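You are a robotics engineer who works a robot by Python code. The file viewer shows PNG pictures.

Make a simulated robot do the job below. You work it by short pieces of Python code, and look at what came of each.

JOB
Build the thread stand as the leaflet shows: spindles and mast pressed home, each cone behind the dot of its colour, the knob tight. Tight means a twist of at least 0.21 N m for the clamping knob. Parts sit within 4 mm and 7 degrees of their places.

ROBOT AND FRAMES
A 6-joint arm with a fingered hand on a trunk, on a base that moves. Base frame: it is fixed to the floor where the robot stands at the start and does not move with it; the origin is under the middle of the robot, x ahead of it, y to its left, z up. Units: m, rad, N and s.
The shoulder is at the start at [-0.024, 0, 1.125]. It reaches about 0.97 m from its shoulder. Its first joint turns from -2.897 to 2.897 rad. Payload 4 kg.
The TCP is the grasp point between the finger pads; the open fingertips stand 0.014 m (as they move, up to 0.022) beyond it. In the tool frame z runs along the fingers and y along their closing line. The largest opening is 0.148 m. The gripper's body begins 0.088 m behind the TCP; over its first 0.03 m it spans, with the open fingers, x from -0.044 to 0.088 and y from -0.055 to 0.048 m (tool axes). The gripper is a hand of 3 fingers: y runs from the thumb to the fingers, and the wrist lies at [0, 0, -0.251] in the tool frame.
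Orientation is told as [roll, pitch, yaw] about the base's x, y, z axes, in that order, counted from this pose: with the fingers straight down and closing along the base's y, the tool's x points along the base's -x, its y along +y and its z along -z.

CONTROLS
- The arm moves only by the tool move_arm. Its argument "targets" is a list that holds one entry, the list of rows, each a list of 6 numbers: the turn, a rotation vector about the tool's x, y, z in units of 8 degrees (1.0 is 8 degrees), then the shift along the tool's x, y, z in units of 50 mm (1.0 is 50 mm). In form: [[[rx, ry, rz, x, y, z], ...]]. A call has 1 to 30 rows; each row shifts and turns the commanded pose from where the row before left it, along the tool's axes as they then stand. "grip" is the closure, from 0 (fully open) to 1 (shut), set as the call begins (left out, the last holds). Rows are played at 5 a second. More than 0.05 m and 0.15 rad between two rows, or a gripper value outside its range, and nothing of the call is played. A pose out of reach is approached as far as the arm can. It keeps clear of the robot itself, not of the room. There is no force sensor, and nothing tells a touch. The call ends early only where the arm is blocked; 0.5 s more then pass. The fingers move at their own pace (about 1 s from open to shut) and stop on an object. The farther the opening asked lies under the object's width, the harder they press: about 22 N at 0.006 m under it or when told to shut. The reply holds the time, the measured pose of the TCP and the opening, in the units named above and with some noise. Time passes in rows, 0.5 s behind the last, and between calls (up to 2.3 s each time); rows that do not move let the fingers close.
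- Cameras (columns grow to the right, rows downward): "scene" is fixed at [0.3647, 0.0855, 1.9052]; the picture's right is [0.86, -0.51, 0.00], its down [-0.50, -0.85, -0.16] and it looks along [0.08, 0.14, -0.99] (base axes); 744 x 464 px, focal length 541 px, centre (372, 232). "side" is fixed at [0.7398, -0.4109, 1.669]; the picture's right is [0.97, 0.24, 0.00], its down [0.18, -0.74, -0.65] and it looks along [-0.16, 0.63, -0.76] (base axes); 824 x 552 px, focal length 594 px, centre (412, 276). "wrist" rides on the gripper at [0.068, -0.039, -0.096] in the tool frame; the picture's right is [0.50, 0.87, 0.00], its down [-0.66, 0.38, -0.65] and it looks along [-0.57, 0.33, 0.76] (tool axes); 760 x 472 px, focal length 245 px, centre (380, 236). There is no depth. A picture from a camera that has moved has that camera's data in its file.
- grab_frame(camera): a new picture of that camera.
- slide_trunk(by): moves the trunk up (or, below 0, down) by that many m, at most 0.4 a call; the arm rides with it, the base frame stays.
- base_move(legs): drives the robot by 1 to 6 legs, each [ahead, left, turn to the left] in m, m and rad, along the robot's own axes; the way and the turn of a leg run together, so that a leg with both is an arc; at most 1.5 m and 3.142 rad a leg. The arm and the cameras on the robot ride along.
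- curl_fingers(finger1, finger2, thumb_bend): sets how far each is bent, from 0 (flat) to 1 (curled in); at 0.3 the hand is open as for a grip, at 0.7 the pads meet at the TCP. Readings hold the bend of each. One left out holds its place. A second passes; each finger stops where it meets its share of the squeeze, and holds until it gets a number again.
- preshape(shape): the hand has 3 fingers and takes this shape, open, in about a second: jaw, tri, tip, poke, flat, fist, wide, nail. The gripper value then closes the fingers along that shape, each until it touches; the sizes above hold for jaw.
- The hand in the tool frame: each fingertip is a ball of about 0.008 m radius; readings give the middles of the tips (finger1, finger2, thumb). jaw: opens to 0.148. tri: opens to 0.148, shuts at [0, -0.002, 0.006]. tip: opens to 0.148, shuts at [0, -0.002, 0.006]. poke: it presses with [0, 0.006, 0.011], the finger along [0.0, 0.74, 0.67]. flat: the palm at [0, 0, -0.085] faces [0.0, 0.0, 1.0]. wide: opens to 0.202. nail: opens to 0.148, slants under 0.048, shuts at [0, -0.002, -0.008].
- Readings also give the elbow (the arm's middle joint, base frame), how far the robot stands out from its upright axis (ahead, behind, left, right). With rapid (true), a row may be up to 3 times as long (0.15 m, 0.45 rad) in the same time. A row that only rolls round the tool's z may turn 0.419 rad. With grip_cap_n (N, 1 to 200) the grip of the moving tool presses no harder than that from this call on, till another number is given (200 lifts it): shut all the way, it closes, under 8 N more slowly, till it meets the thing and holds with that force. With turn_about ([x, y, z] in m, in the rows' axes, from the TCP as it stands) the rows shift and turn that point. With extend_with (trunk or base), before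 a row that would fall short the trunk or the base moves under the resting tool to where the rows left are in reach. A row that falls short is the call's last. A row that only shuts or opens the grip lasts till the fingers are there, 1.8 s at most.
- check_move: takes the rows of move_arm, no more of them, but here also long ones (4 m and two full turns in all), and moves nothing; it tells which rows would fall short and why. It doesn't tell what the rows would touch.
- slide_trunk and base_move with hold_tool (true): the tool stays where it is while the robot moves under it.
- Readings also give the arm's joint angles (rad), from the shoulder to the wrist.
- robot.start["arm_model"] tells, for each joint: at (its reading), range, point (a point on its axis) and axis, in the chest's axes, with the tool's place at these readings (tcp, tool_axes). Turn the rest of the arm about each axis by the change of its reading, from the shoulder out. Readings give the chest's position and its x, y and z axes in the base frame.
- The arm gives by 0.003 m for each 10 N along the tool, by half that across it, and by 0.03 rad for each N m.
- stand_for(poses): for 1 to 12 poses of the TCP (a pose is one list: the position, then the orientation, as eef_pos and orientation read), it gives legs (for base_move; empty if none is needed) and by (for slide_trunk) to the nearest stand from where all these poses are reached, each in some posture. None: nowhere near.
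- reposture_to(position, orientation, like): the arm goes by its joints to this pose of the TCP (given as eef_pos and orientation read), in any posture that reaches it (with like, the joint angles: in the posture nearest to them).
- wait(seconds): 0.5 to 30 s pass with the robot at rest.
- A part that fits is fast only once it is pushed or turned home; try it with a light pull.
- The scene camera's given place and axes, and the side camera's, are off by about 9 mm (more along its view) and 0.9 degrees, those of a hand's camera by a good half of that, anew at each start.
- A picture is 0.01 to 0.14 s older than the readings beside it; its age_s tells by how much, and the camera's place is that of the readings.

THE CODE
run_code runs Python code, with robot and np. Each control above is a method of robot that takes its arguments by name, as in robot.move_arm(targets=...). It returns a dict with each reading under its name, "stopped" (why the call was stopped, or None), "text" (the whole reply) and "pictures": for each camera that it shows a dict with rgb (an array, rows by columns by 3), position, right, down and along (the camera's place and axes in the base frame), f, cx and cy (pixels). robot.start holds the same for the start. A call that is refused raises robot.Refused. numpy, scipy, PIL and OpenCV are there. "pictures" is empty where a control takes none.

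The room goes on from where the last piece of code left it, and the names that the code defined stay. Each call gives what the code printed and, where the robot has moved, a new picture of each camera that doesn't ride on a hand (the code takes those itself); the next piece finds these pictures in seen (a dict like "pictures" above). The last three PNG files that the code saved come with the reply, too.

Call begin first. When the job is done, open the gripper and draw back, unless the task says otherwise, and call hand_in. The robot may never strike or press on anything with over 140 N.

Request:
begin()

```text
The code runs in /workdir/runs/start0.
t: 0.0
eef_pos: [0.345, 0.0232, 1.0867]
orientation: [0.002, 0.0, 0.0]
opening: 0.1479
shape: jaw
bend: [0.3, 0.3, 0.3]
fingertips: [[0.0711, 0.0412, 0.006], [-0.0712, 0.0408, 0.0059], [0.0009, -0.0817, 0.0057]]
joint angles: [-0.07, -0.072, 0.0, 2.094, -0.01, 0.988, -1.496]
elbow: [0.0348, 0.0012, 1.499]
trunk travel left (down, up): [-0.275, 0.042]
robot x, y, heading: [0.0002, -0.0013, -0.003]
stands out: [0.427, 0.278, 0.364, 0.26]
chest position: [-0.0548, 0.0003, 1.1292]
chest axes: [[0.9912, 0.0, -0.1322], [0.0, 1.0, 0.0], [0.1322, 0.0, 0.9912]]
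at 0 s; pictures: scene, side
```

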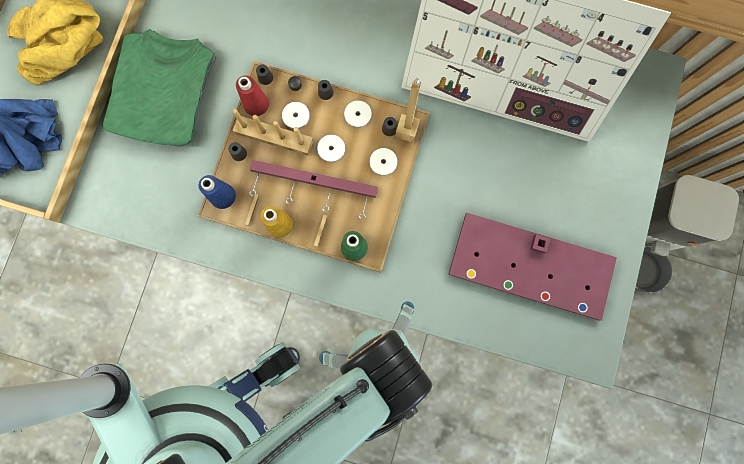

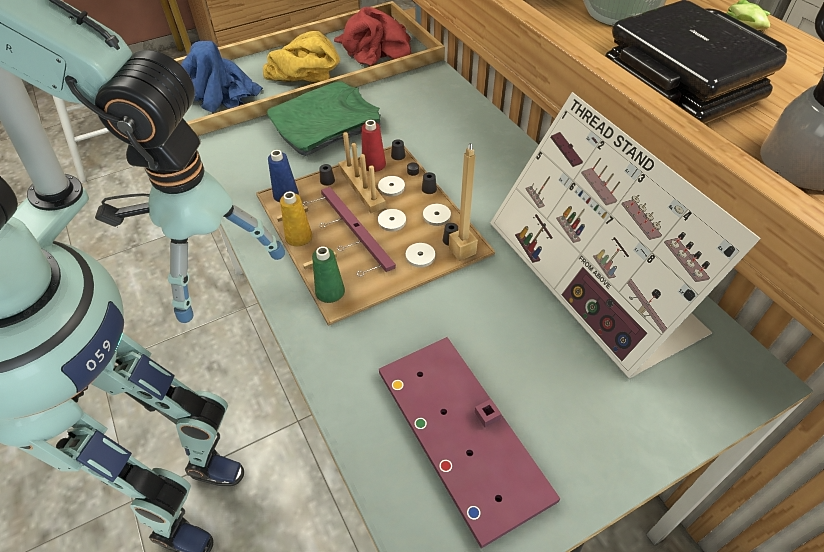

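```python
import numpy as np, cv2
from PIL import Image
st=robot.start
print(st.keys())
print(st['text'])
print(st['arm_model'])
for k,v in st['pictures'].items():
    print(k,{a:b for a,b in v.items() if a!='rgb'})
def crop(img,x0,y0,x1,y1,s,name):
    im=Image.fromarray(img).crop((x0,y0,x1,y1)).resize((int((x1-x0)*s),int((y1-y0)*s)),Image.BICUBIC)
    im.save(name)
crop(st['pictures']['side']['rgb'],480,80,770,390,4,'a.png')
crop(st['pictures']['scene']['rgb'],190,50,440,280,5,'b.png')
crop(st['pictures']['side']['rgb'],245,105,505,335,5,'c.png')
```

```text
dict_keys(['stopped', 'text', 't', 'eef_pos', 'orientation', 'opening', 'shape', 'bend', 'fingertips', 'joint angles', 'elbow', 'trunk travel left (down, up)', 'robot x, y, heading', 'stands out', 'chest position', 'chest axes', 'pictures', 'arm_model'])
t: 0.0
eef_pos: [0.345, 0.0232, 1.0867]
orientation: [0.002, 0.0, 0.0]
opening: 0.1479
shape: jaw
bend: [0.3, 0.3, 0.3]
fingertips: [[0.0711, 0.0412, 0.006], [-0.0712, 0.0408, 0.0059], [0.0009, -0.0817, 0.0057]]
joint angles: [-0.07, -0.072, 0.0, 2.094, -0.01, 0.988, -1.496]
elbow: [0.0348, 0.0012, 1.499]
trunk travel left (down, up): [-0.275, 0.042]
robot x, y, heading: [0.0002, -0.0013, -0.003]
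stands out: [0.427, 0.278, 0.364, 0.26]
chest position: [-0.0548, 0.0003, 1.1292]
chest axes: [[0.9912, 0.0, -0.1322], [0.0, 1.0, 0.0], [0.1322, 0.0, 0.9912]]
{'at': [-0.06929, -0.07191, 0.0, 2.09405, -0.011, 0.98733, -1.4961], 'range': [[-2.86234, 2.86234], [-1.46608, 2.05949], [0.0, 0.0], [0.03491, 2.56563], [-2.86234, 2.86234], [-2.00713, 2.00713], [-3.00197, 3.00197]], 'point': [[0.03, 0.0, -0.1675], [0.03, 0.0, 0.0], [0.022, -0.0006, 0.112], [0.041, 0.0008, 0.3762], [0.1568, 0.0088, 0.3621], [0.3678, 0.0235, 0.2596], [0.377, 0.0235, 0.1903]], 'axis': [[0.0, 0.0, -1.0], [-0.0693, 0.9976, 0.0], [0.0, 0.0, 0.0], [-0.0693, 0.9976, 0.0], [0.8977, 0.0623, -0.4362], [-0.074, 0.9972, -0.0099], [0.1322, 0.0, -0.9912]], 'slides': [False, False, False, False, False, False, False], 'tcp': [0.4009, 0.0234, 0.0112], 'tool_axes': [[-0.9912, 0.0, -0.1322], [0.0, 1.0, 0.0], [0.1322, 0.0, -0.9912]]}
scene {'position': array([0.3647, 0.0855, 1.9052]), 'right': array([ 0.8619, -0.5072,  0.    ]), 'down': array([-0.5008, -0.8511, -0.1576]), 'along': array([ 0.0799,  0.1358, -0.9875]), 'f': 541.0, 'cx': 372.0, 'cy': 232.0, 'age_s': 0.018}
wrist {'position': array([ 0.2765, -0.0161,  1.1832]), 'right': array([-4.996e-01,  8.662e-01,  8.000e-04]), 'down': array([0.6554, 0.3773, 0.6542]), 'along': array([ 0.5664,  0.3273, -0.7563]), 'f': 245.1, 'cx': 380.0, 'cy': 236.0, 'age_s': 0.036}
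side {'position': array([ 0.7398, -0.4109,  1.669 ]), 'right': array([0.971 , 0.2392, 0.    ]), 'down': array([ 0.182 , -0.739 , -0.6486]), 'along': array([-0.1551,  0.6298, -0.7611]), 'f': 593.7, 'cx': 412.0, 'cy': 276.0, 'age_s': 0.026}
at 0 s; pictures: a.png, b.png, c.png
```

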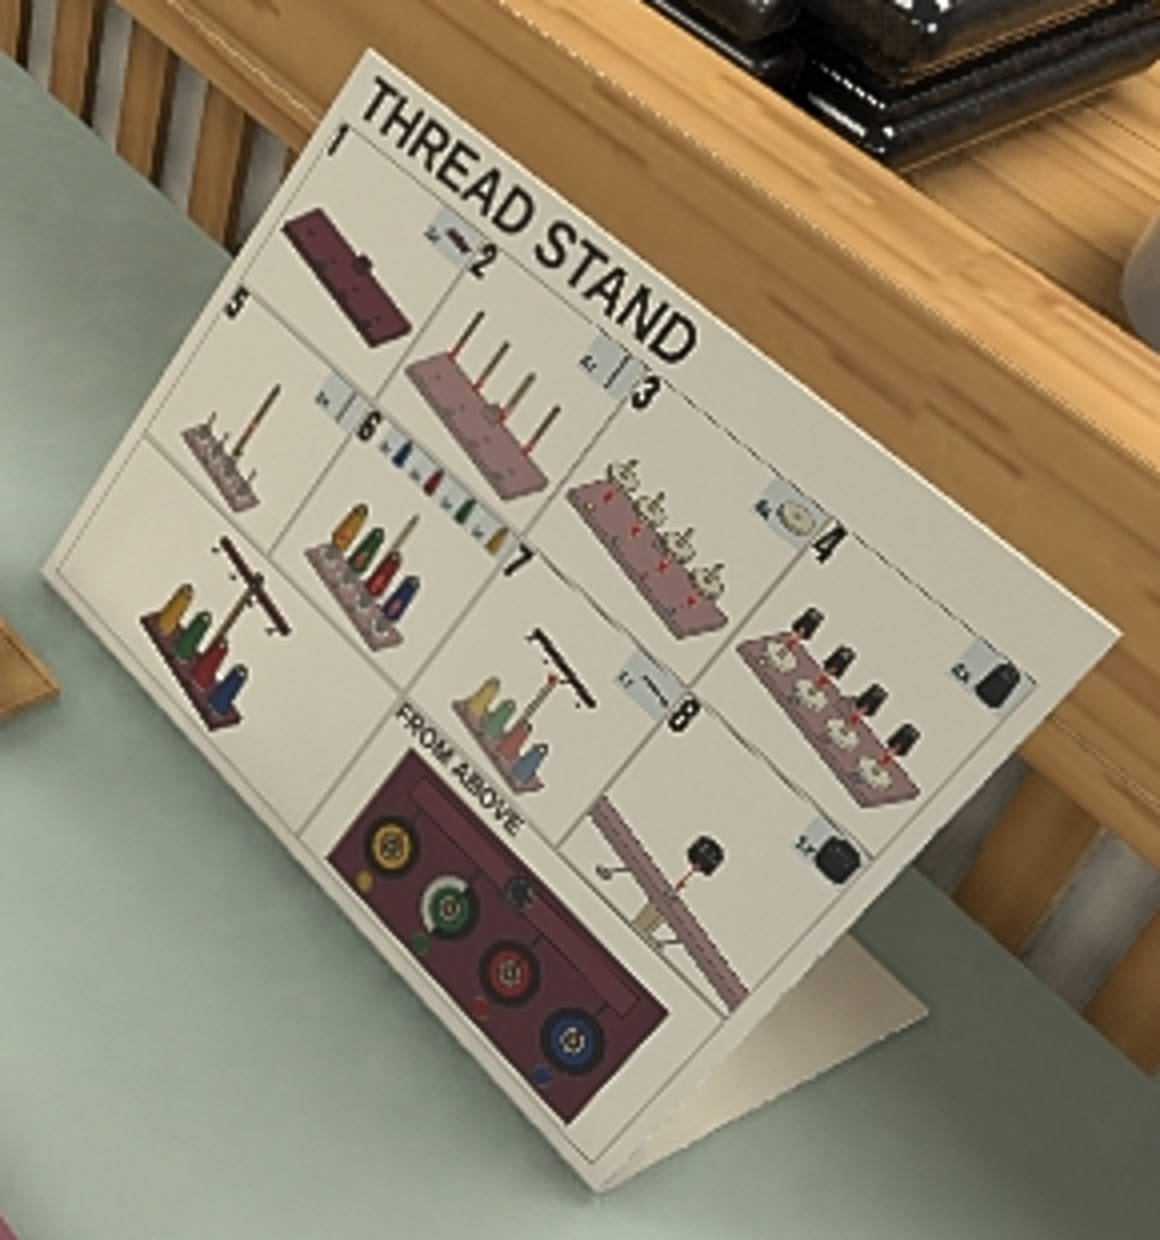

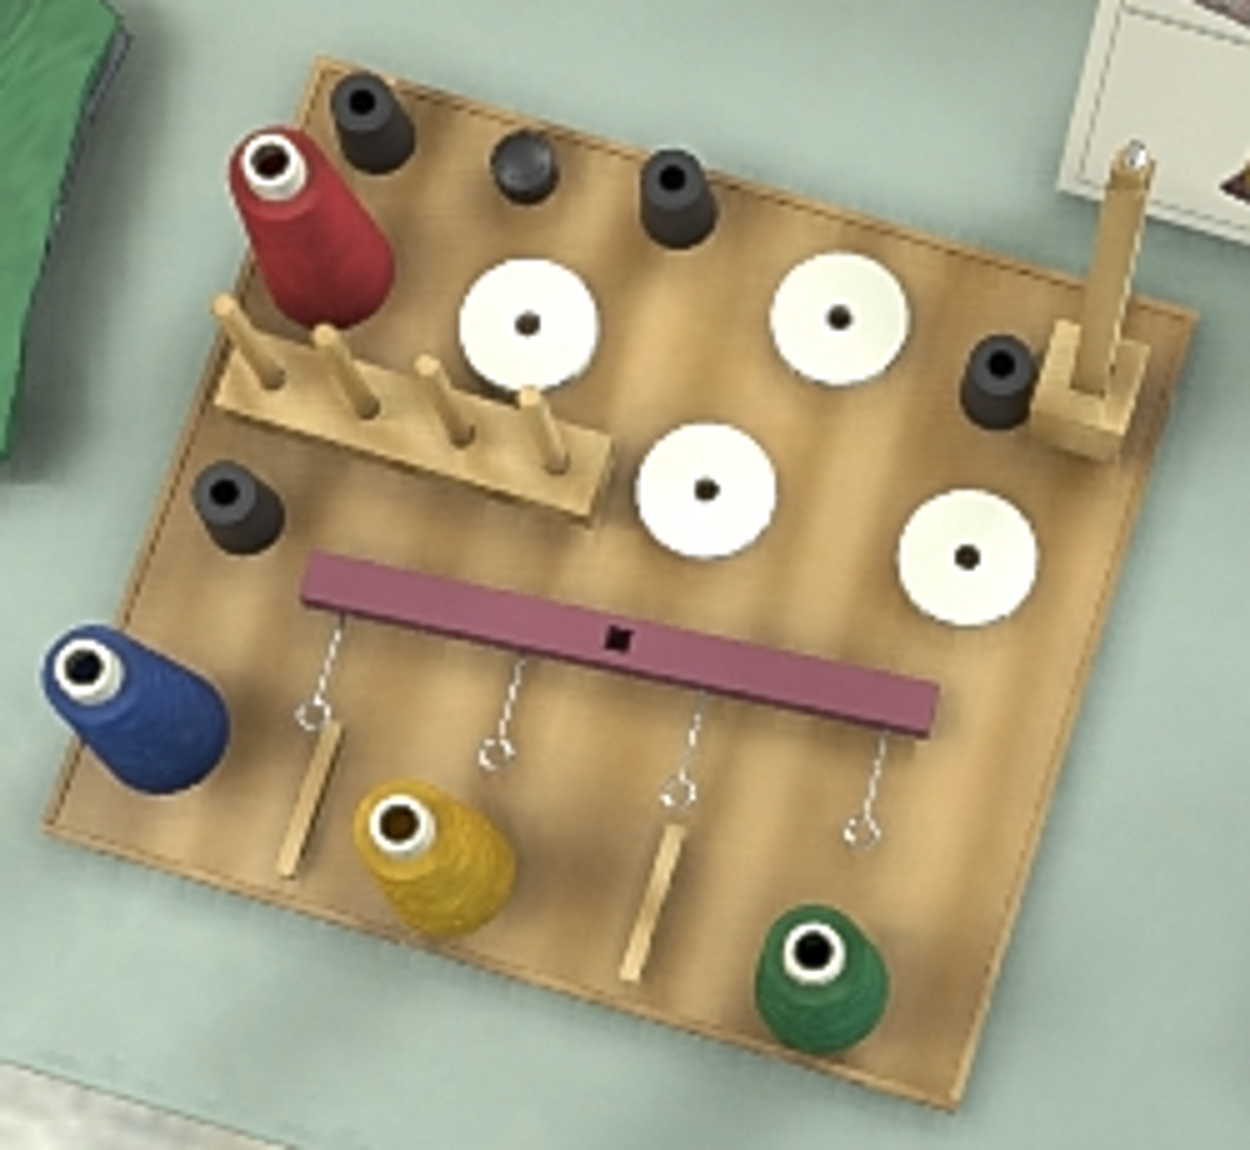

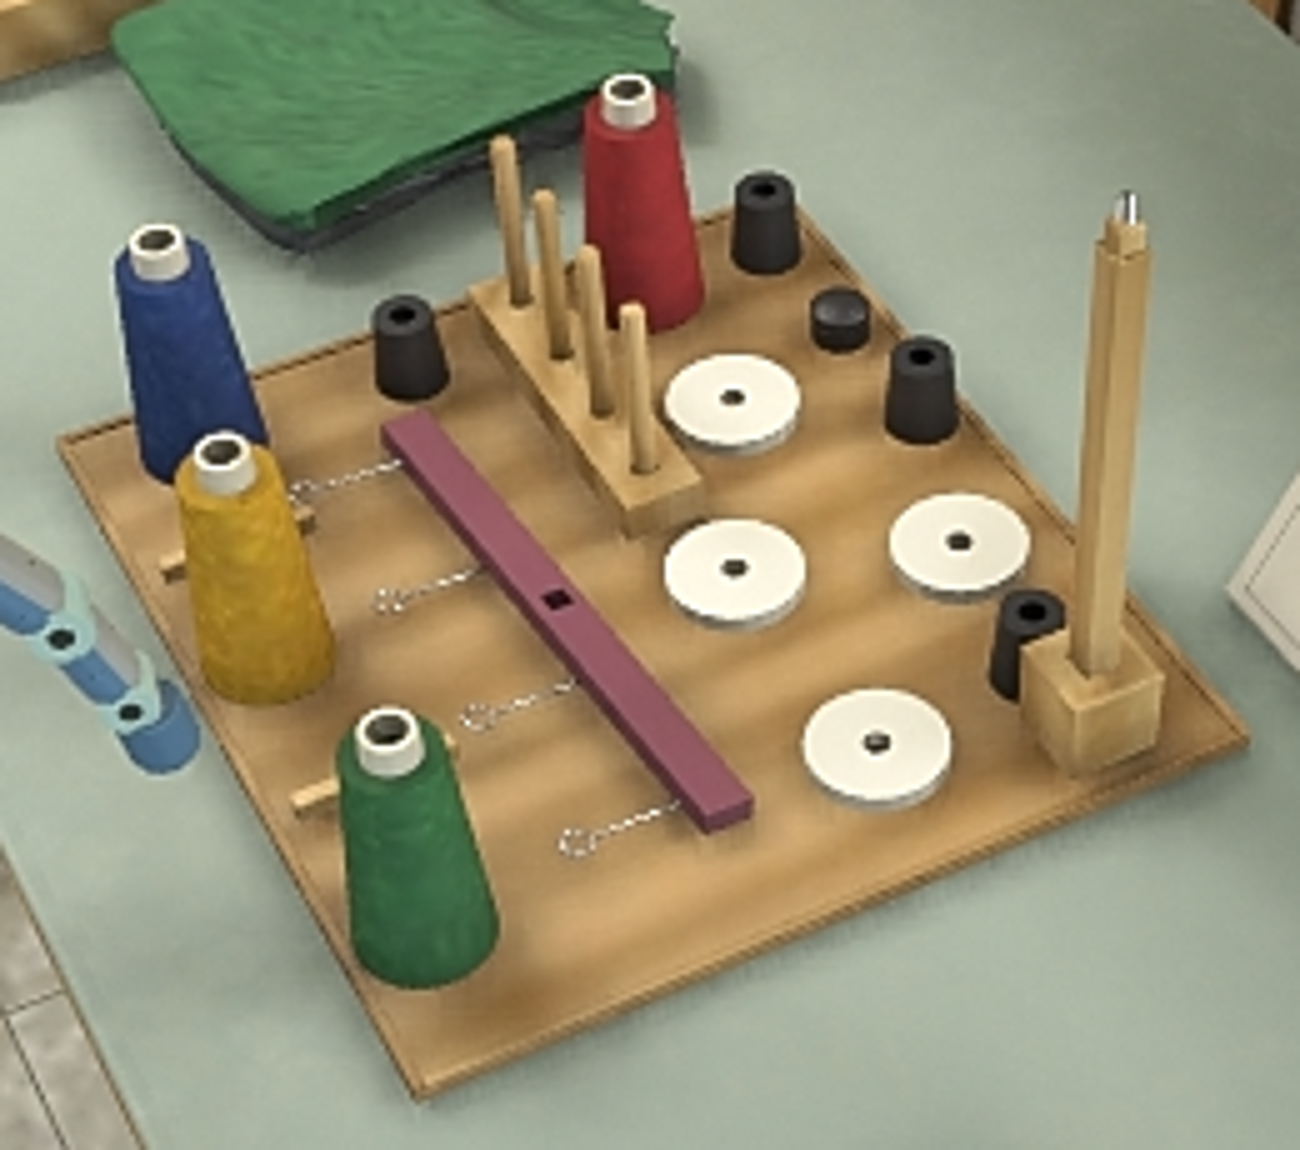

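```python
from scipy.spatial.transform import Rotation as Rot
np.set_printoptions(precision=4,suppress=True,linewidth=150)
P0=st['pictures']
def ray(c,u,v):
    d=np.array(c['along'])+np.array(c['right'])*(u-c['cx'])/c['f']+np.array(c['down'])*(v-c['cy'])/c['f']
    return np.array(c['position']),d/np.linalg.norm(d)
def tri(obs):
    A=np.zeros((3,3));b=np.zeros(3);rs=[]
    for c,u,v in obs:
        p,d=ray(c,u,v);M=np.eye(3)-np.outer(d,d);A+=M;b+=M@p;rs.append((p,M))
    x=np.linalg.solve(A,b)
    return x,[float(np.linalg.norm(M@(x-p))) for p,M in rs]
def proj(c,X):
    d=np.array(X)-c['position']
    z=d@c['along']
    return np.stack([c['cx']+c['f']*(d@c['right'])/z,c['cy']+c['f']*(d@c['down'])/z],-1)
def onz(c,u,v,z):
    p,d=ray(c,u,v);return p+d*(z-p[2])/d[2]
sc=lambda x,y:(190+x/5,50+y/5)
sd=lambda x,y:(245+x/5,105+y/5)
pts={'red':(sc(270,160),sd(628,90)),'blue':(sc(84,667),sd(156,241)),'yel':(sc(400,823),sd(222,452)),'green':(sc(813,950),sd(389,727)),
'sp1':(sc(225,305),sd(502,143)),'sp2':(sc(325,335),sd(545,197)),'sp3':(sc(428,365),sd(588,253)),'sp4':(sc(530,396),sd(633,311)),
'sp4b':(sc(556,462),sd(643,466)),
'd1':(sc(527,323),sd(732,397)),'d2':(sc(705,489),sd(735,567)),'d3':(sc(839,317),sd(959,541)),'d4':(sc(966,556),sd(877,742)),
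'a1':(sc(362,101),sd(764,189)),'a2':(sc(672,177),sd(921,356)),'a3':(sc(1001,363),sd(1032,610)),'a4':(sc(224,492),sd(402,314)),
'knob':(sc(522,162),sd(840,308)),'masttop':(sc(1135,153),sd(1127,194)),'bar':(sc(619,638),sd(557,599)),
'trayc':(sc(955,1108),sd(420,1098)),'trayc2':(sc(1197,316),sd(1250,740)),'trayc3':(sc(42,828),sd(56,440)),
'h1':((476.5,254.5),(420,374.5)),'h2':((513.5,265.5),(444,412)),'h3':((550.5,276.5),(470,453)),'h4':((587.5,287.5),(498.5,498.5)),'sock':((541.5,243.5),(488,410.5)),
'dy':((471.5,274),(398,385)),'db':((583,307.5),(473.5,513)),'tablec':((685,57),(812,393))}
for k,(a,b) in pts.items():
    x,e=tri([(P0['scene'],*a),(P0['side'],*b)]);print(k,x,np.round(e[0],4))
Image.fromarray(P0['wrist']['rgb']).save('a.png')
```

```text
red [0.388  0.6103 0.9087] 0.009
blue [0.2301 0.4664 0.9086] 0.0085
yel [0.304  0.3526 0.9089] 0.0081
green [0.4134 0.2323 0.9093] 0.0081
sp1 [0.3443 0.5691 0.9031] 0.0087
sp2 [0.3723 0.5394 0.9018] 0.0091
sp3 [0.4008 0.5082 0.9018] 0.0089
sp4 [0.4289 0.4772 0.9016] 0.009
sp4b [0.4287 0.4788 0.8173] 0.0086
d1 [0.4494 0.5436 0.8049] 0.0092
d2 [0.4783 0.4412 0.8045] 0.0091
d3 [0.5657 0.4783 0.8047] 0.0091
d4 [0.5586 0.3599 0.8036] 0.0089
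a1 [0.4355 0.6531 0.8337] 0.0094
a2 [0.5311 0.557  0.8334] 0.0089
a3 [0.6082 0.4162 0.8341] 0.0088
a4 [0.3039 0.5316 0.8329] 0.009
knob [0.4828 0.6054 0.8117] 0.0095
masttop [0.6343 0.3872 1.061 ] 0.0089
bar [0.4142 0.4015 0.8093] 0.0085
trayc [0.4356 0.1626 0.7903] 0.008
trayc2 [0.701  0.4034 0.7953] 0.0092
trayc3 [0.1668 0.4562 0.7968] 0.0083
h1 [0.6218 0.0924 0.8038] 0.0082
h2 [0.675  0.0347 0.8033] 0.0081
h3 [ 0.7278 -0.0227  0.8027] 0.0078
h4 [ 0.7807 -0.0801  0.8009] 0.0074
sock [0.7429 0.0441 0.822 ] 0.0079
dy [0.5913 0.0638 0.8048] 0.0081
db [ 0.7495 -0.109   0.8012] 0.0069
tablec [1.2662 0.2297 0.7785] 0.0085
at 0 s; pictures: a.png
```

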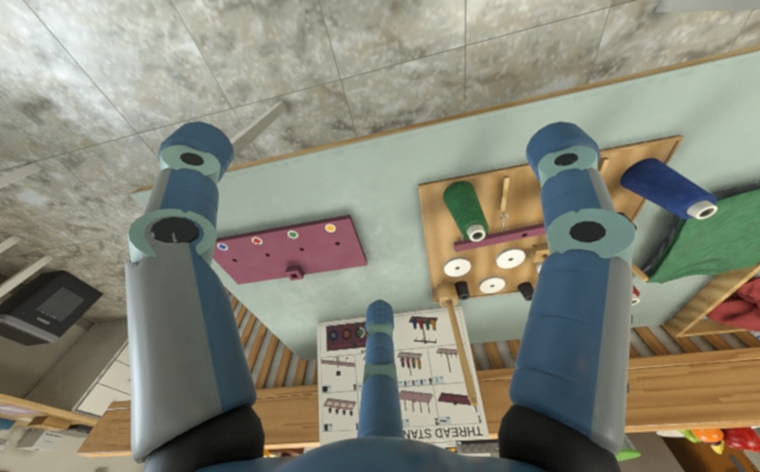

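```python
R0=np.diag([-1.,1.,-1.])
def RofO(o): return Rot.from_euler('xyz',o).as_matrix()@R0
def OofR(R): return Rot.from_matrix(R@R0).as_euler('xyz')
def Ryaw(deg): return RofO([0,0,np.radians(deg)])
e1=onz(P0['scene'],47,222,0.785);e2=onz(P0['scene'],612,386,0.785);print(e1,e2,np.degrees(np.arctan2(*(e2-e1)[1::-1])))
for nm,ps in {'all':[[0.4355,0.6531,0.83],[0.78,-0.08,0.83],[0.23,0.466,0.9],[0.634,0.387,1.1],[0.743,0.044,1.12]],
  'base':[[0.78,-0.08,0.83],[0.743,0.044,1.12],[0.62,0.09,1.05],[0.78,-0.08,1.05]],
  'sp':[[0.3443,0.5691,0.89],[0.78,-0.08,0.89],[0.3443,0.5691,1.0],[0.78,-0.08,1.0]]}.items():
    r=robot.stand_for(poses=[p+[0,0,0.75] for p in ps]);print(nm,r['text'])
r=robot.grab_frame(camera='wrist');print(r['text']);print(r.keys())
```

```text
[-0.123   0.6046  0.785 ] [ 0.7116 -0.2742  0.785 ] -46.47736410873313
all legs: [[0.225, 0.075, 0.0], [0.0, 0.0, 0.262]]
by: 0.0
base legs: [[0.3, -0.075, 0.0]]
by: 0.0
sp legs: [[0.225, 0.0, 0.0]]
by: 0.0
taken
dict_keys(['stopped', 'text', 'taken', 'pictures'])
at 0 s; pictures: scene, side
```

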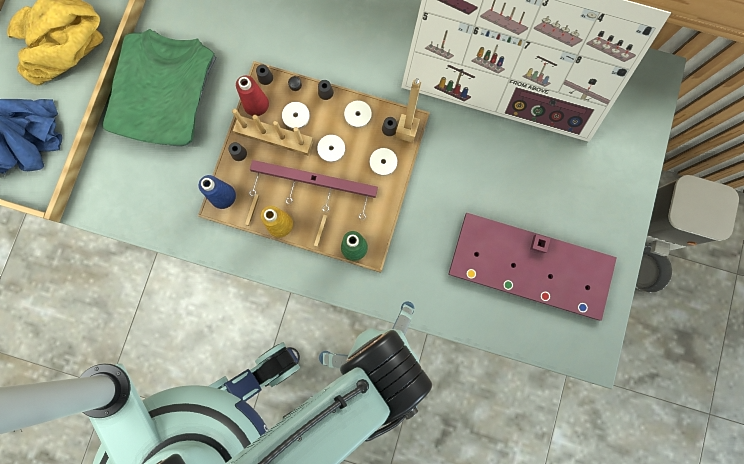

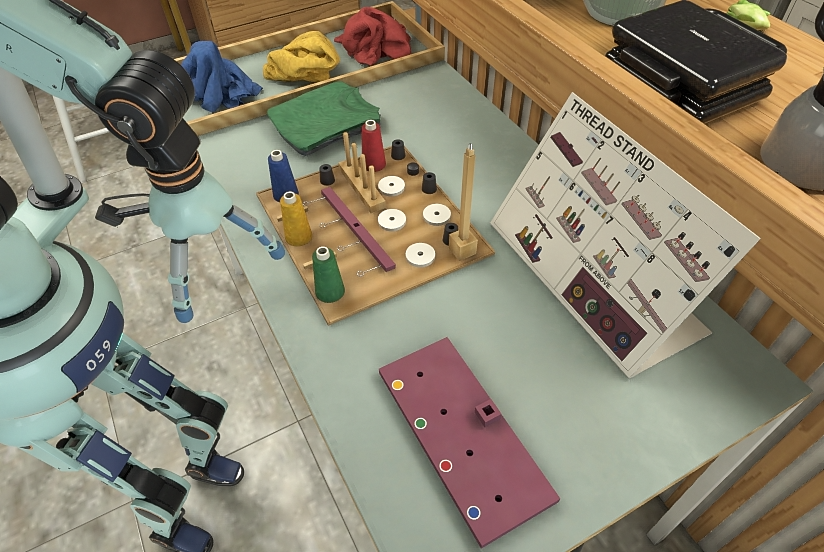

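```python
LOG=[]
S={'last':st}
def upd(r):
    if 'eef_pos' in r: S['last']=r; LOG.append({k:v for k,v in r.items() if k not in('pictures','text')})
    if r.get('stopped'): print('STOPPED:',r['stopped'])
    return r
def cur():
    r=S['last'];return np.array(r['eef_pos']),RofO(r['orientation'])
def mkrows(p0,Ra,p1,Rb,step=0.04,rstep=0.13,n=None):
    rv=Rot.from_matrix(Ra.T@Rb).as_rotvec();d=np.array(p1)-p0
    if n is None: n=max(1,int(np.ceil(np.linalg.norm(d)/step-1e-9)),int(np.ceil(np.linalg.norm(rv)/rstep-1e-9)))
    rows=[];R=Ra.copy();dR=Rot.from_rotvec(rv/n).as_matrix()
    for i in range(n):
        rows.append(list(rv/n/np.radians(8))+list(R.T@(d/n)/0.05));R=R@dR
    return [[float(x) for x in r] for r in rows]
p,R=cur()
r=upd(robot.move_arm(targets=[mkrows(p,R,p+[0,0,0.05],R)]));print(r['text'],r['pictures'].keys())
r=upd(robot.base_move(legs=[[0,0,0.75]]));print(r['text'])
```

```text
t: 0.9
eef_pos: [0.3451, 0.0241, 1.1363]
orientation: [0.002, 0.0, 0.0]
opening: 0.1479
shape: jaw
bend: [0.3, 0.3, 0.3]
fingertips: [[0.0711, 0.0412, 0.006], [-0.0712, 0.0408, 0.0059], [0.0009, -0.0817, 0.0057]]
joint angles: [-0.072, -0.126, 0.0, 2.002, -0.01, 1.134, -1.496]
elbow: [0.0169, -0.0017, 1.4998]
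joints allow a turn about the tool's z of: [4.363, -1.396]
trunk travel left (down, up): [-0.275, 0.042]
robot x, y, heading: [0.0002, -0.0013, -0.003]
stands out: [0.427, 0.278, 0.364, 0.26]
chest position: [-0.0547, 0.0003, 1.1292]
chest axes: [[0.9912, 0.0, -0.1323], [0.0, 1.0, 0.0], [0.1323, 0.0, 0.9912]] dict_keys([])
t: 3.2
eef_pos: [0.237, 0.25, 1.1366]
orientation: [-0.002, 0.003, 0.746]
opening: 0.1479
shape: jaw
bend: [0.3, 0.3, 0.3]
fingertips: [[0.0711, 0.0412, 0.006], [-0.0712, 0.0408, 0.0059], [0.0009, -0.0817, 0.0057]]
joint angles: [-0.072, -0.126, 0.0, 2.0, -0.012, 1.134, -1.494]
elbow: [0.0142, 0.0088, 1.4996]
trunk travel left (down, up): [-0.275, 0.042]
robot x, y, heading: [-0.0003, -0.0005, 0.75]
stands out: [0.427, 0.278, 0.364, 0.26]
chest position: [-0.0402, -0.0366, 1.1289]
chest axes: [[0.7288, 0.6719, -0.1322], [-0.6778, 0.7352, 0.0001], [0.0972, 0.0895, 0.9912]]
at 3 s; pictures: scene, side
```

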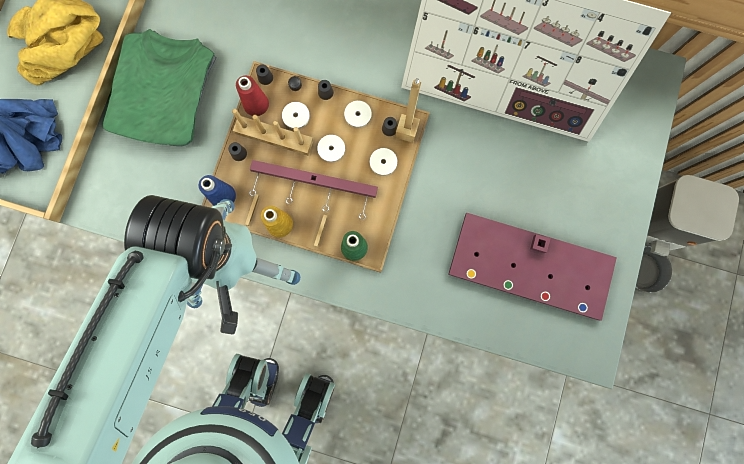

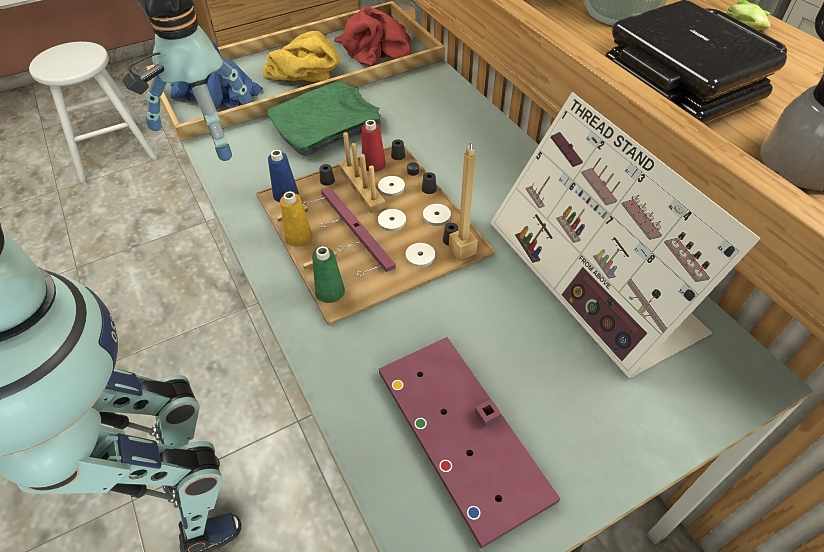

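```python
TH=np.radians(43.0);U=np.array([np.cos(TH),np.sin(TH),0]);W=np.array([np.sin(TH),-np.cos(TH),0])
def uw(x): return np.array([x@U,x@W,x[2]])
for a,b in [((316,385),(203,462)),((243,366),(180,390)),((246,412),(110,325)),((326,380),(238,522))]:
    x,e=tri([(seen['scene'],*a),(seen['side'],*b)]);print(uw(x),e)
print(uw(e1),uw(e2))
crop(seen['side']['rgb'],0,230,320,552,3,'a.png')
crop(seen['scene']['rgb'],100,300,400,464,3,'b.png')
Image.fromarray(robot.grab_frame(camera='wrist')['pictures']['wrist']['rgb']).resize((1520,944),Image.BICUBIC).save('c.png')
```

```text
[0.1117 0.0903 0.3689] [0.004146996886400332, 0.004146996886400295]
[ 0.1097 -0.1168  0.3741] [0.010193838606308143, 0.010193838606308143]
[0.0879 0.0025 0.8095] [0.005308024086991476, 0.005308024086991454]
[ 0.094   0.0957 -0.0096] [0.014397596403905933, 0.014397596403905822]
[ 0.3224 -0.526   0.785 ] [0.3334 0.6858 0.785 ]
at 3 s; pictures: a.png, b.png, c.png
```

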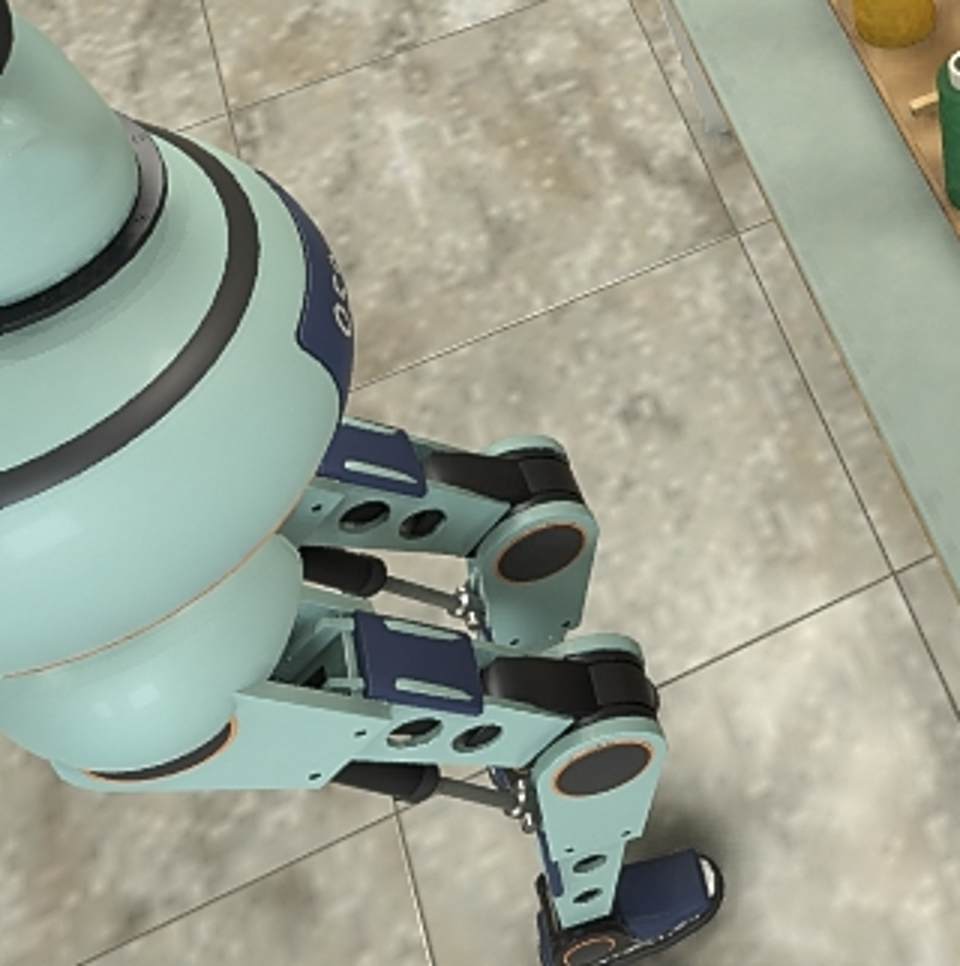

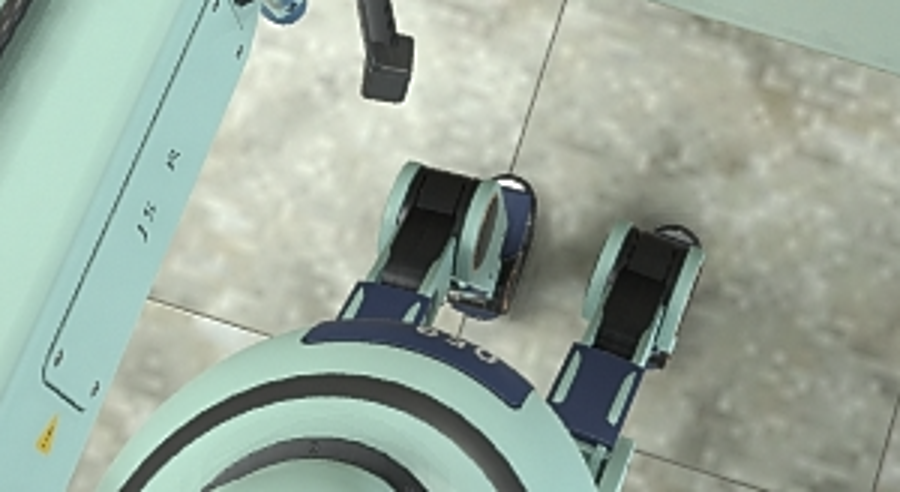

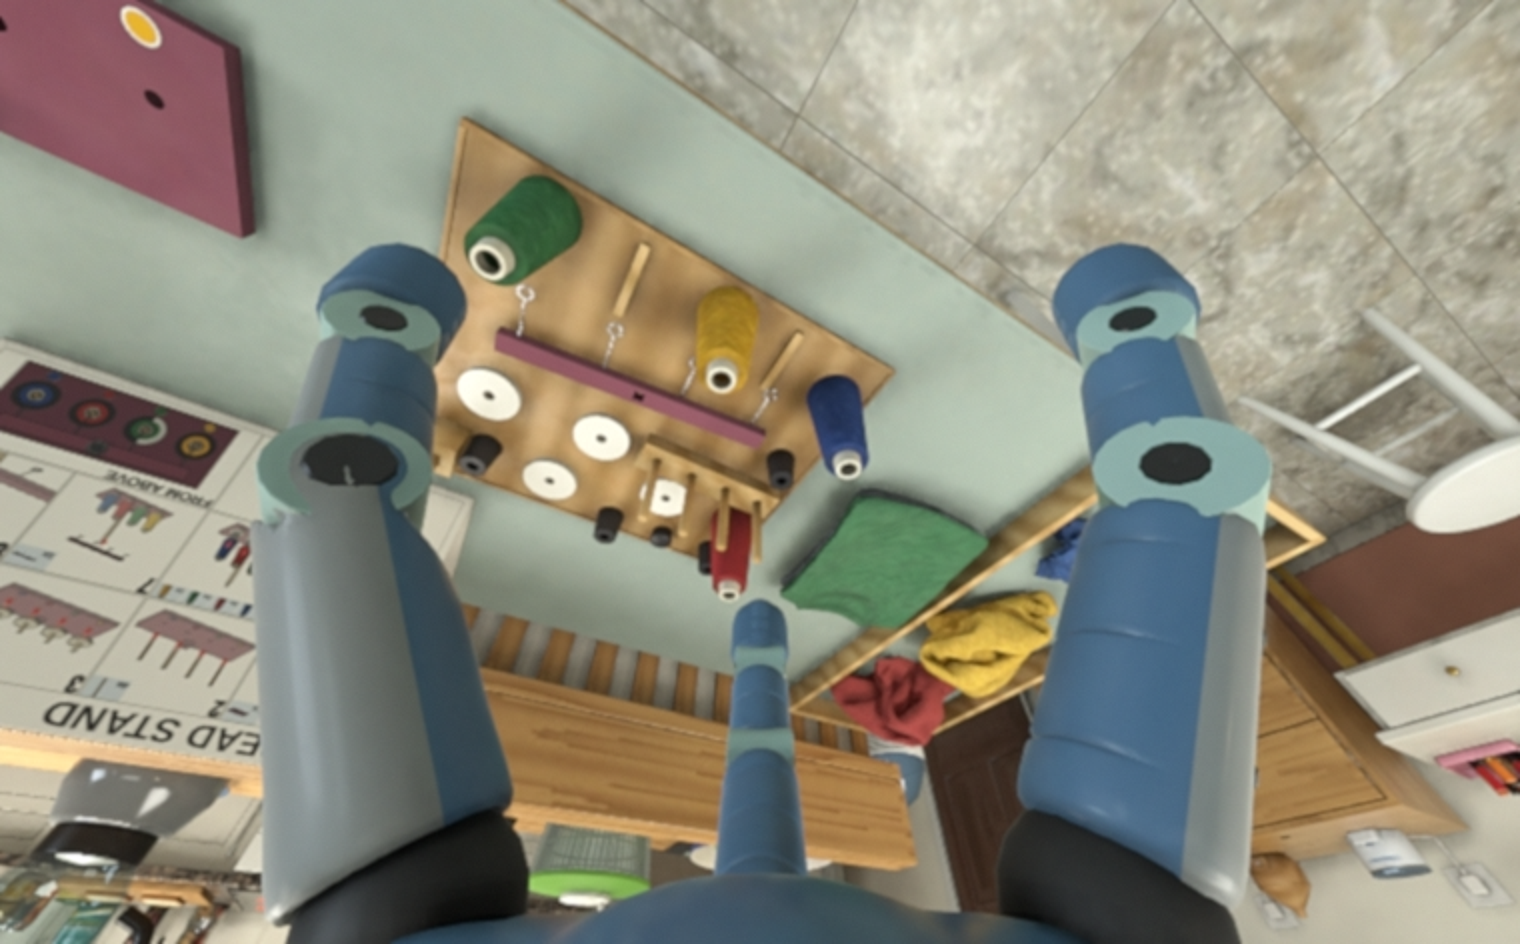

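```python
r=upd(robot.base_move(legs=[[0.15,-0.10,0]]));print(r['text'])
def XYZ(u,w,z): return U*u+W*w+np.array([0,0,z])
def chk(p1,Rb):
    p,R=cur();r=robot.check_move(targets=[mkrows(p,R,p1,Rb,n=4)]);return r['text']
for q in [(0.767,-0.167,0.82),(0.767,-0.167,1.0),(0.506,0.60,0.82),(0.506,0.60,1.05),(0.565,0.484,1.15),(0.725,0.162,1.15)]:
    print(q,chk(XYZ(*q),Ryaw(43)))
```

```text
t: 5.1
eef_pos: [0.4146, 0.28, 1.138]
orientation: [0.0, 0.003, 0.746]
opening: 0.1479
shape: jaw
bend: [0.3, 0.3, 0.3]
fingertips: [[0.0711, 0.0412, 0.006], [-0.0712, 0.0408, 0.0059], [0.0009, -0.0817, 0.0057]]
joint angles: [-0.072, -0.126, 0.0, 2.0, -0.01, 1.134, -1.496]
elbow: [0.1885, 0.0404, 1.5005]
trunk travel left (down, up): [-0.275, 0.042]
robot x, y, heading: [0.1784, 0.0254, 0.745]
stands out: [0.428, 0.277, 0.363, 0.26]
chest position: [0.1378, -0.0079, 1.1301]
chest axes: [[0.7289, 0.6717, -0.1327], [-0.6776, 0.7354, 0.0002], [0.0978, 0.0898, 0.9912]]
(0.767, -0.167, 0.82) every row is in reach
fingertips at the last pose, as now bent (base frame): [[0.368, 0.627, 0.814], [0.472, 0.724, 0.814], [0.504, 0.585, 0.814]]
(0.767, -0.167, 1.0) every row is in reach
fingertips at the last pose, as now bent (base frame): [[0.368, 0.626, 0.994], [0.472, 0.723, 0.994], [0.504, 0.585, 0.994]]
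(0.506, 0.6, 0.82) every row is in reach
fingertips at the last pose, as now bent (base frame): [[0.7, -0.113, 0.813], [0.804, -0.016, 0.813], [0.835, -0.154, 0.813]]
(0.506, 0.6, 1.05) every row is in reach
fingertips at the last pose, as now bent (base frame): [[0.699, -0.113, 1.043], [0.803, -0.016, 1.043], [0.835, -0.155, 1.043]]
(0.565, 0.484, 1.15) every row is in reach
fingertips at the last pose, as now bent (base frame): [[0.663, 0.012, 1.143], [0.767, 0.108, 1.144], [0.799, -0.03, 1.143]]
(0.725, 0.162, 1.15) every row is in reach
fingertips at the last pose, as now bent (base frame): [[0.561, 0.357, 1.144], [0.665, 0.453, 1.144], [0.697, 0.315, 1.144]]
at 5 s; pictures: scene, side
```

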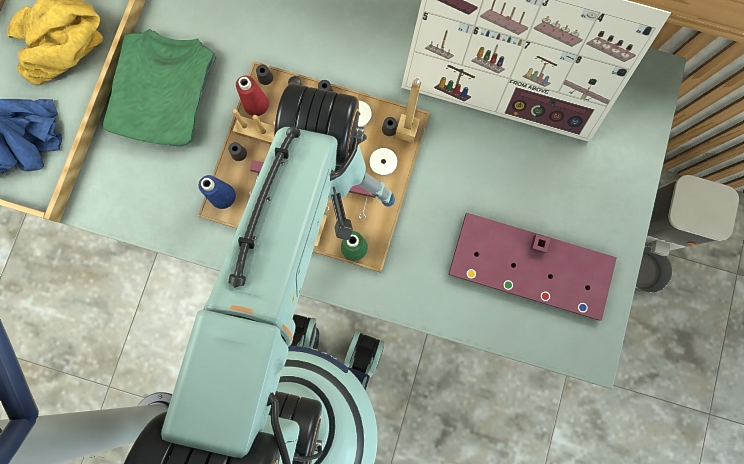

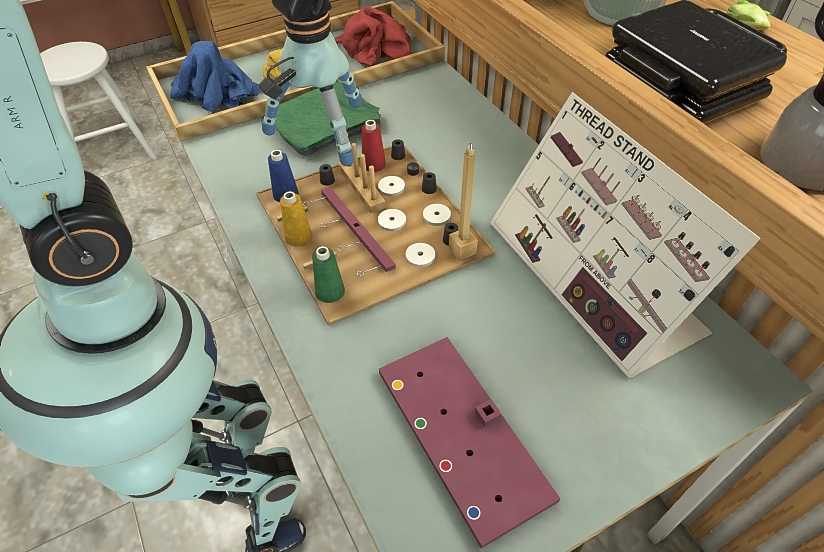

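```python
for a,b in [((402,87),(491,223)),((589,141),(629,378)),((670,12),(760,238))]:
    x,e=tri([(P0['scene'],*a),(P0['side'],*b)]);print(uw(x),e)
for i in range(4):
    g=robot.grab_frame(camera='wrist');c=g['pictures']['wrist'];print(g['text'],g['taken'],c['position'],c['along'],c['age_s'])
for i in range(5):
    r=upd(robot.wait(seconds=0.5));print(r['t'],r['eef_pos'],r['orientation'],r['fingertips'],r['joint angles'])
```

```text
[0.8277 0.1099 0.797 ] [0.009054743926710705, 0.009054743926710747]
[0.8253 0.5285 0.7926] [0.008495426579274414, 0.008495426579274254]
[0.9709 0.5301 1.0582] [0.008945167383879423, 0.00894516738387967]
taken  [0.392  0.2043 1.2347] [ 0.1944  0.624  -0.7569] 0.014
taken  [0.392  0.2043 1.2347] [ 0.1944  0.624  -0.7569] 0.014
taken  [0.392  0.2043 1.2347] [ 0.1944  0.624  -0.7569] 0.014
taken  [0.392  0.2043 1.2347] [ 0.1944  0.624  -0.7569] 0.014
5.6 [0.4145, 0.2798, 1.1381] [0.0, 0.003, 0.746] [[0.0711, 0.0412, 0.006], [-0.0712, 0.0408, 0.0059], [0.0009, -0.0817, 0.0057]] [-0.072, -0.126, 0.0, 2.0, -0.01, 1.134, -1.496]
6.1 [0.4144, 0.2798, 1.1382] [0.0, 0.003, 0.746] [[0.0711, 0.0412, 0.006], [-0.0712, 0.0408, 0.0059], [0.0009, -0.0817, 0.0057]] [-0.072, -0.126, 0.0, 2.0, -0.01, 1.134, -1.496]
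6.6 [0.4144, 0.2798, 1.1382] [0.0, 0.003, 0.746] [[0.0711, 0.0412, 0.006], [-0.0712, 0.0408, 0.0059], [0.0009, -0.0817, 0.0057]] [-0.072, -0.126, 0.0, 2.0, -0.01, 1.134, -1.496]
7.1 [0.4144, 0.2798, 1.1382] [0.0, 0.003, 0.746] [[0.0711, 0.0412, 0.006], [-0.0712, 0.0408, 0.0059], [0.0009, -0.0817, 0.0057]] [-0.072, -0.126, 0.0, 2.0, -0.01, 1.134, -1.496]
7.6 [0.4144, 0.2798, 1.1382] [0.0, 0.003, 0.746] [[0.0711, 0.0412, 0.006], [-0.0712, 0.0408, 0.0059], [0.0009, -0.0817, 0.0057]] [-0.072, -0.126, 0.0, 2.0, -0.01, 1.134, -1.496]
at 8 s; pictures: scene, side
```

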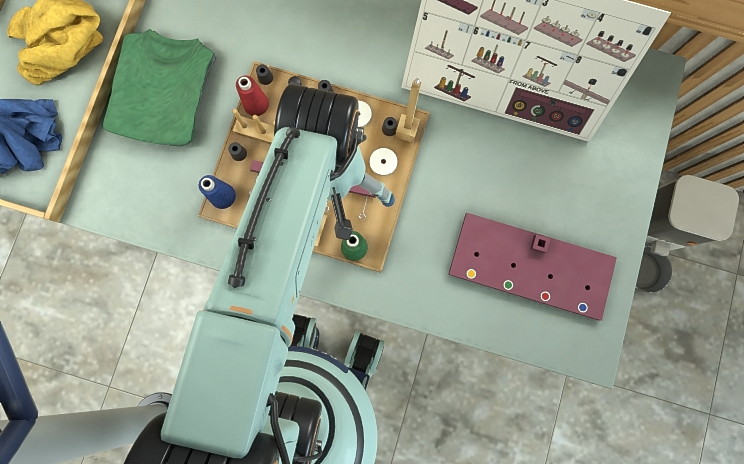

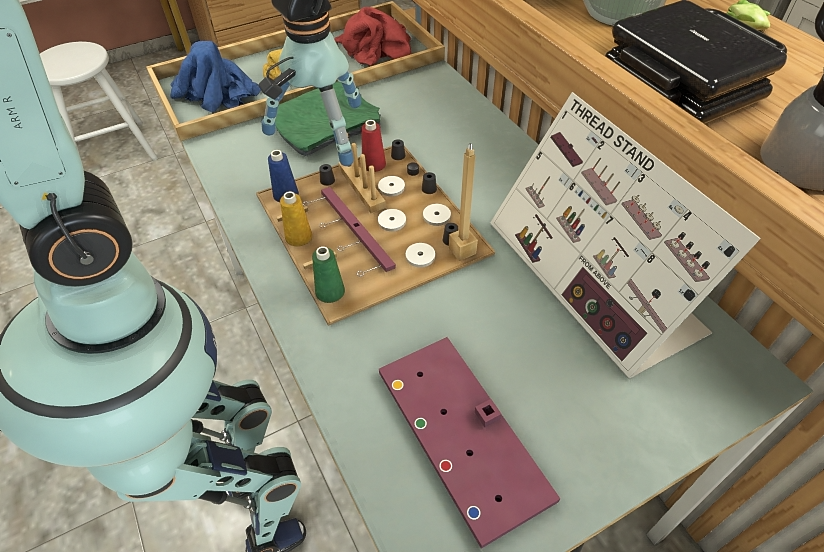

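```python
def mv(rows,**k):
    out=None
    for i in range(0,len(rows),30):
        out=upd(robot.move_arm(targets=[rows[i:i+30]],**k))
        if out.get('stopped'): break
    return out
def goto(p1,Rb=None,step=0.04,rstep=0.13,fix=0,verbose=True,**k):
    p,R=cur()
    if Rb is None: Rb=R
    r=mv(mkrows(p,R,np.array(p1,float),Rb,step,rstep),**k)
    for i in range(fix):
        if r.get('stopped'): break
        p,R=cur()
        if np.linalg.norm(p-p1)<0.00025 and Rot.from_matrix(R.T@Rb).magnitude()<0.002: break
        r=mv(mkrows(p,R,np.array(p1,float),Rb)+[[0]*6])
    p,R=cur()
    if verbose: print('at',uw(p),'err mm',np.round((uw(p)-uw(np.array(p1)))*1000,1),'rot err',np.round(np.degrees(Rot.from_matrix(R@Rb.T).as_rotvec()),2),'open',r['opening'])
    return r
SH=[]
def snap(cam='wrist',name=None,s=2):
    c=robot.grab_frame(camera=cam)['pictures'][cam];c=dict(c);c['read']={k:v for k,v in S['last'].items() if k not in('pictures','text')};c['cam']=cam
    SH.append(c);c['id']=len(SH)-1
    if name:
        im=Image.fromarray(c['rgb']);im.resize((int(im.width*s),int(im.height*s)),Image.BICUBIC).save(name)
    return c
goto(XYZ(0.60,0.34,1.14),Ryaw(13))
goto(XYZ(0.76,0.34,1.02),Ryaw(13))
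c=snap()
Image.fromarray(c['rgb'][::-1,::-1]).resize((1520,944),Image.BICUBIC).save('a.png')
print(S['last']['text'])
```

```text
at [0.6    0.3417 1.14  ] err mm [-0.   1.7  0. ] rot err [ 0.07 -0.04 -0.05] open 0.1479
at [0.7616 0.3381 1.0197] err mm [ 1.6 -1.9 -0.3] rot err [0.04 0.07 0.01] open 0.1479
t: 11.5
eef_pos: [0.7876, 0.2721, 1.0197]
orientation: [0.001, 0.001, 0.227]
opening: 0.1479
shape: jaw
bend: [0.3, 0.3, 0.3]
fingertips: [[0.0711, 0.0412, 0.006], [-0.0712, 0.0408, 0.0059], [0.0009, -0.0817, 0.0057]]
joint angles: [0.368, 0.859, 0.0, 0.785, 0.051, 1.374, -1.428]
elbow: [0.4653, 0.1413, 1.3018]
joints allow a turn about the tool's z of: [4.363, -1.571]
trunk travel left (down, up): [-0.275, 0.042]
robot x, y, heading: [0.1789, 0.0254, 0.745]
stands out: [0.703, 0.278, 0.364, 0.318]
chest position: [0.1376, -0.008, 1.1301]
chest axes: [[0.7289, 0.6717, -0.1322], [-0.6776, 0.7354, 0.0], [0.0972, 0.0896, 0.9912]]
at 11 s; pictures: scene, side, a.png
```

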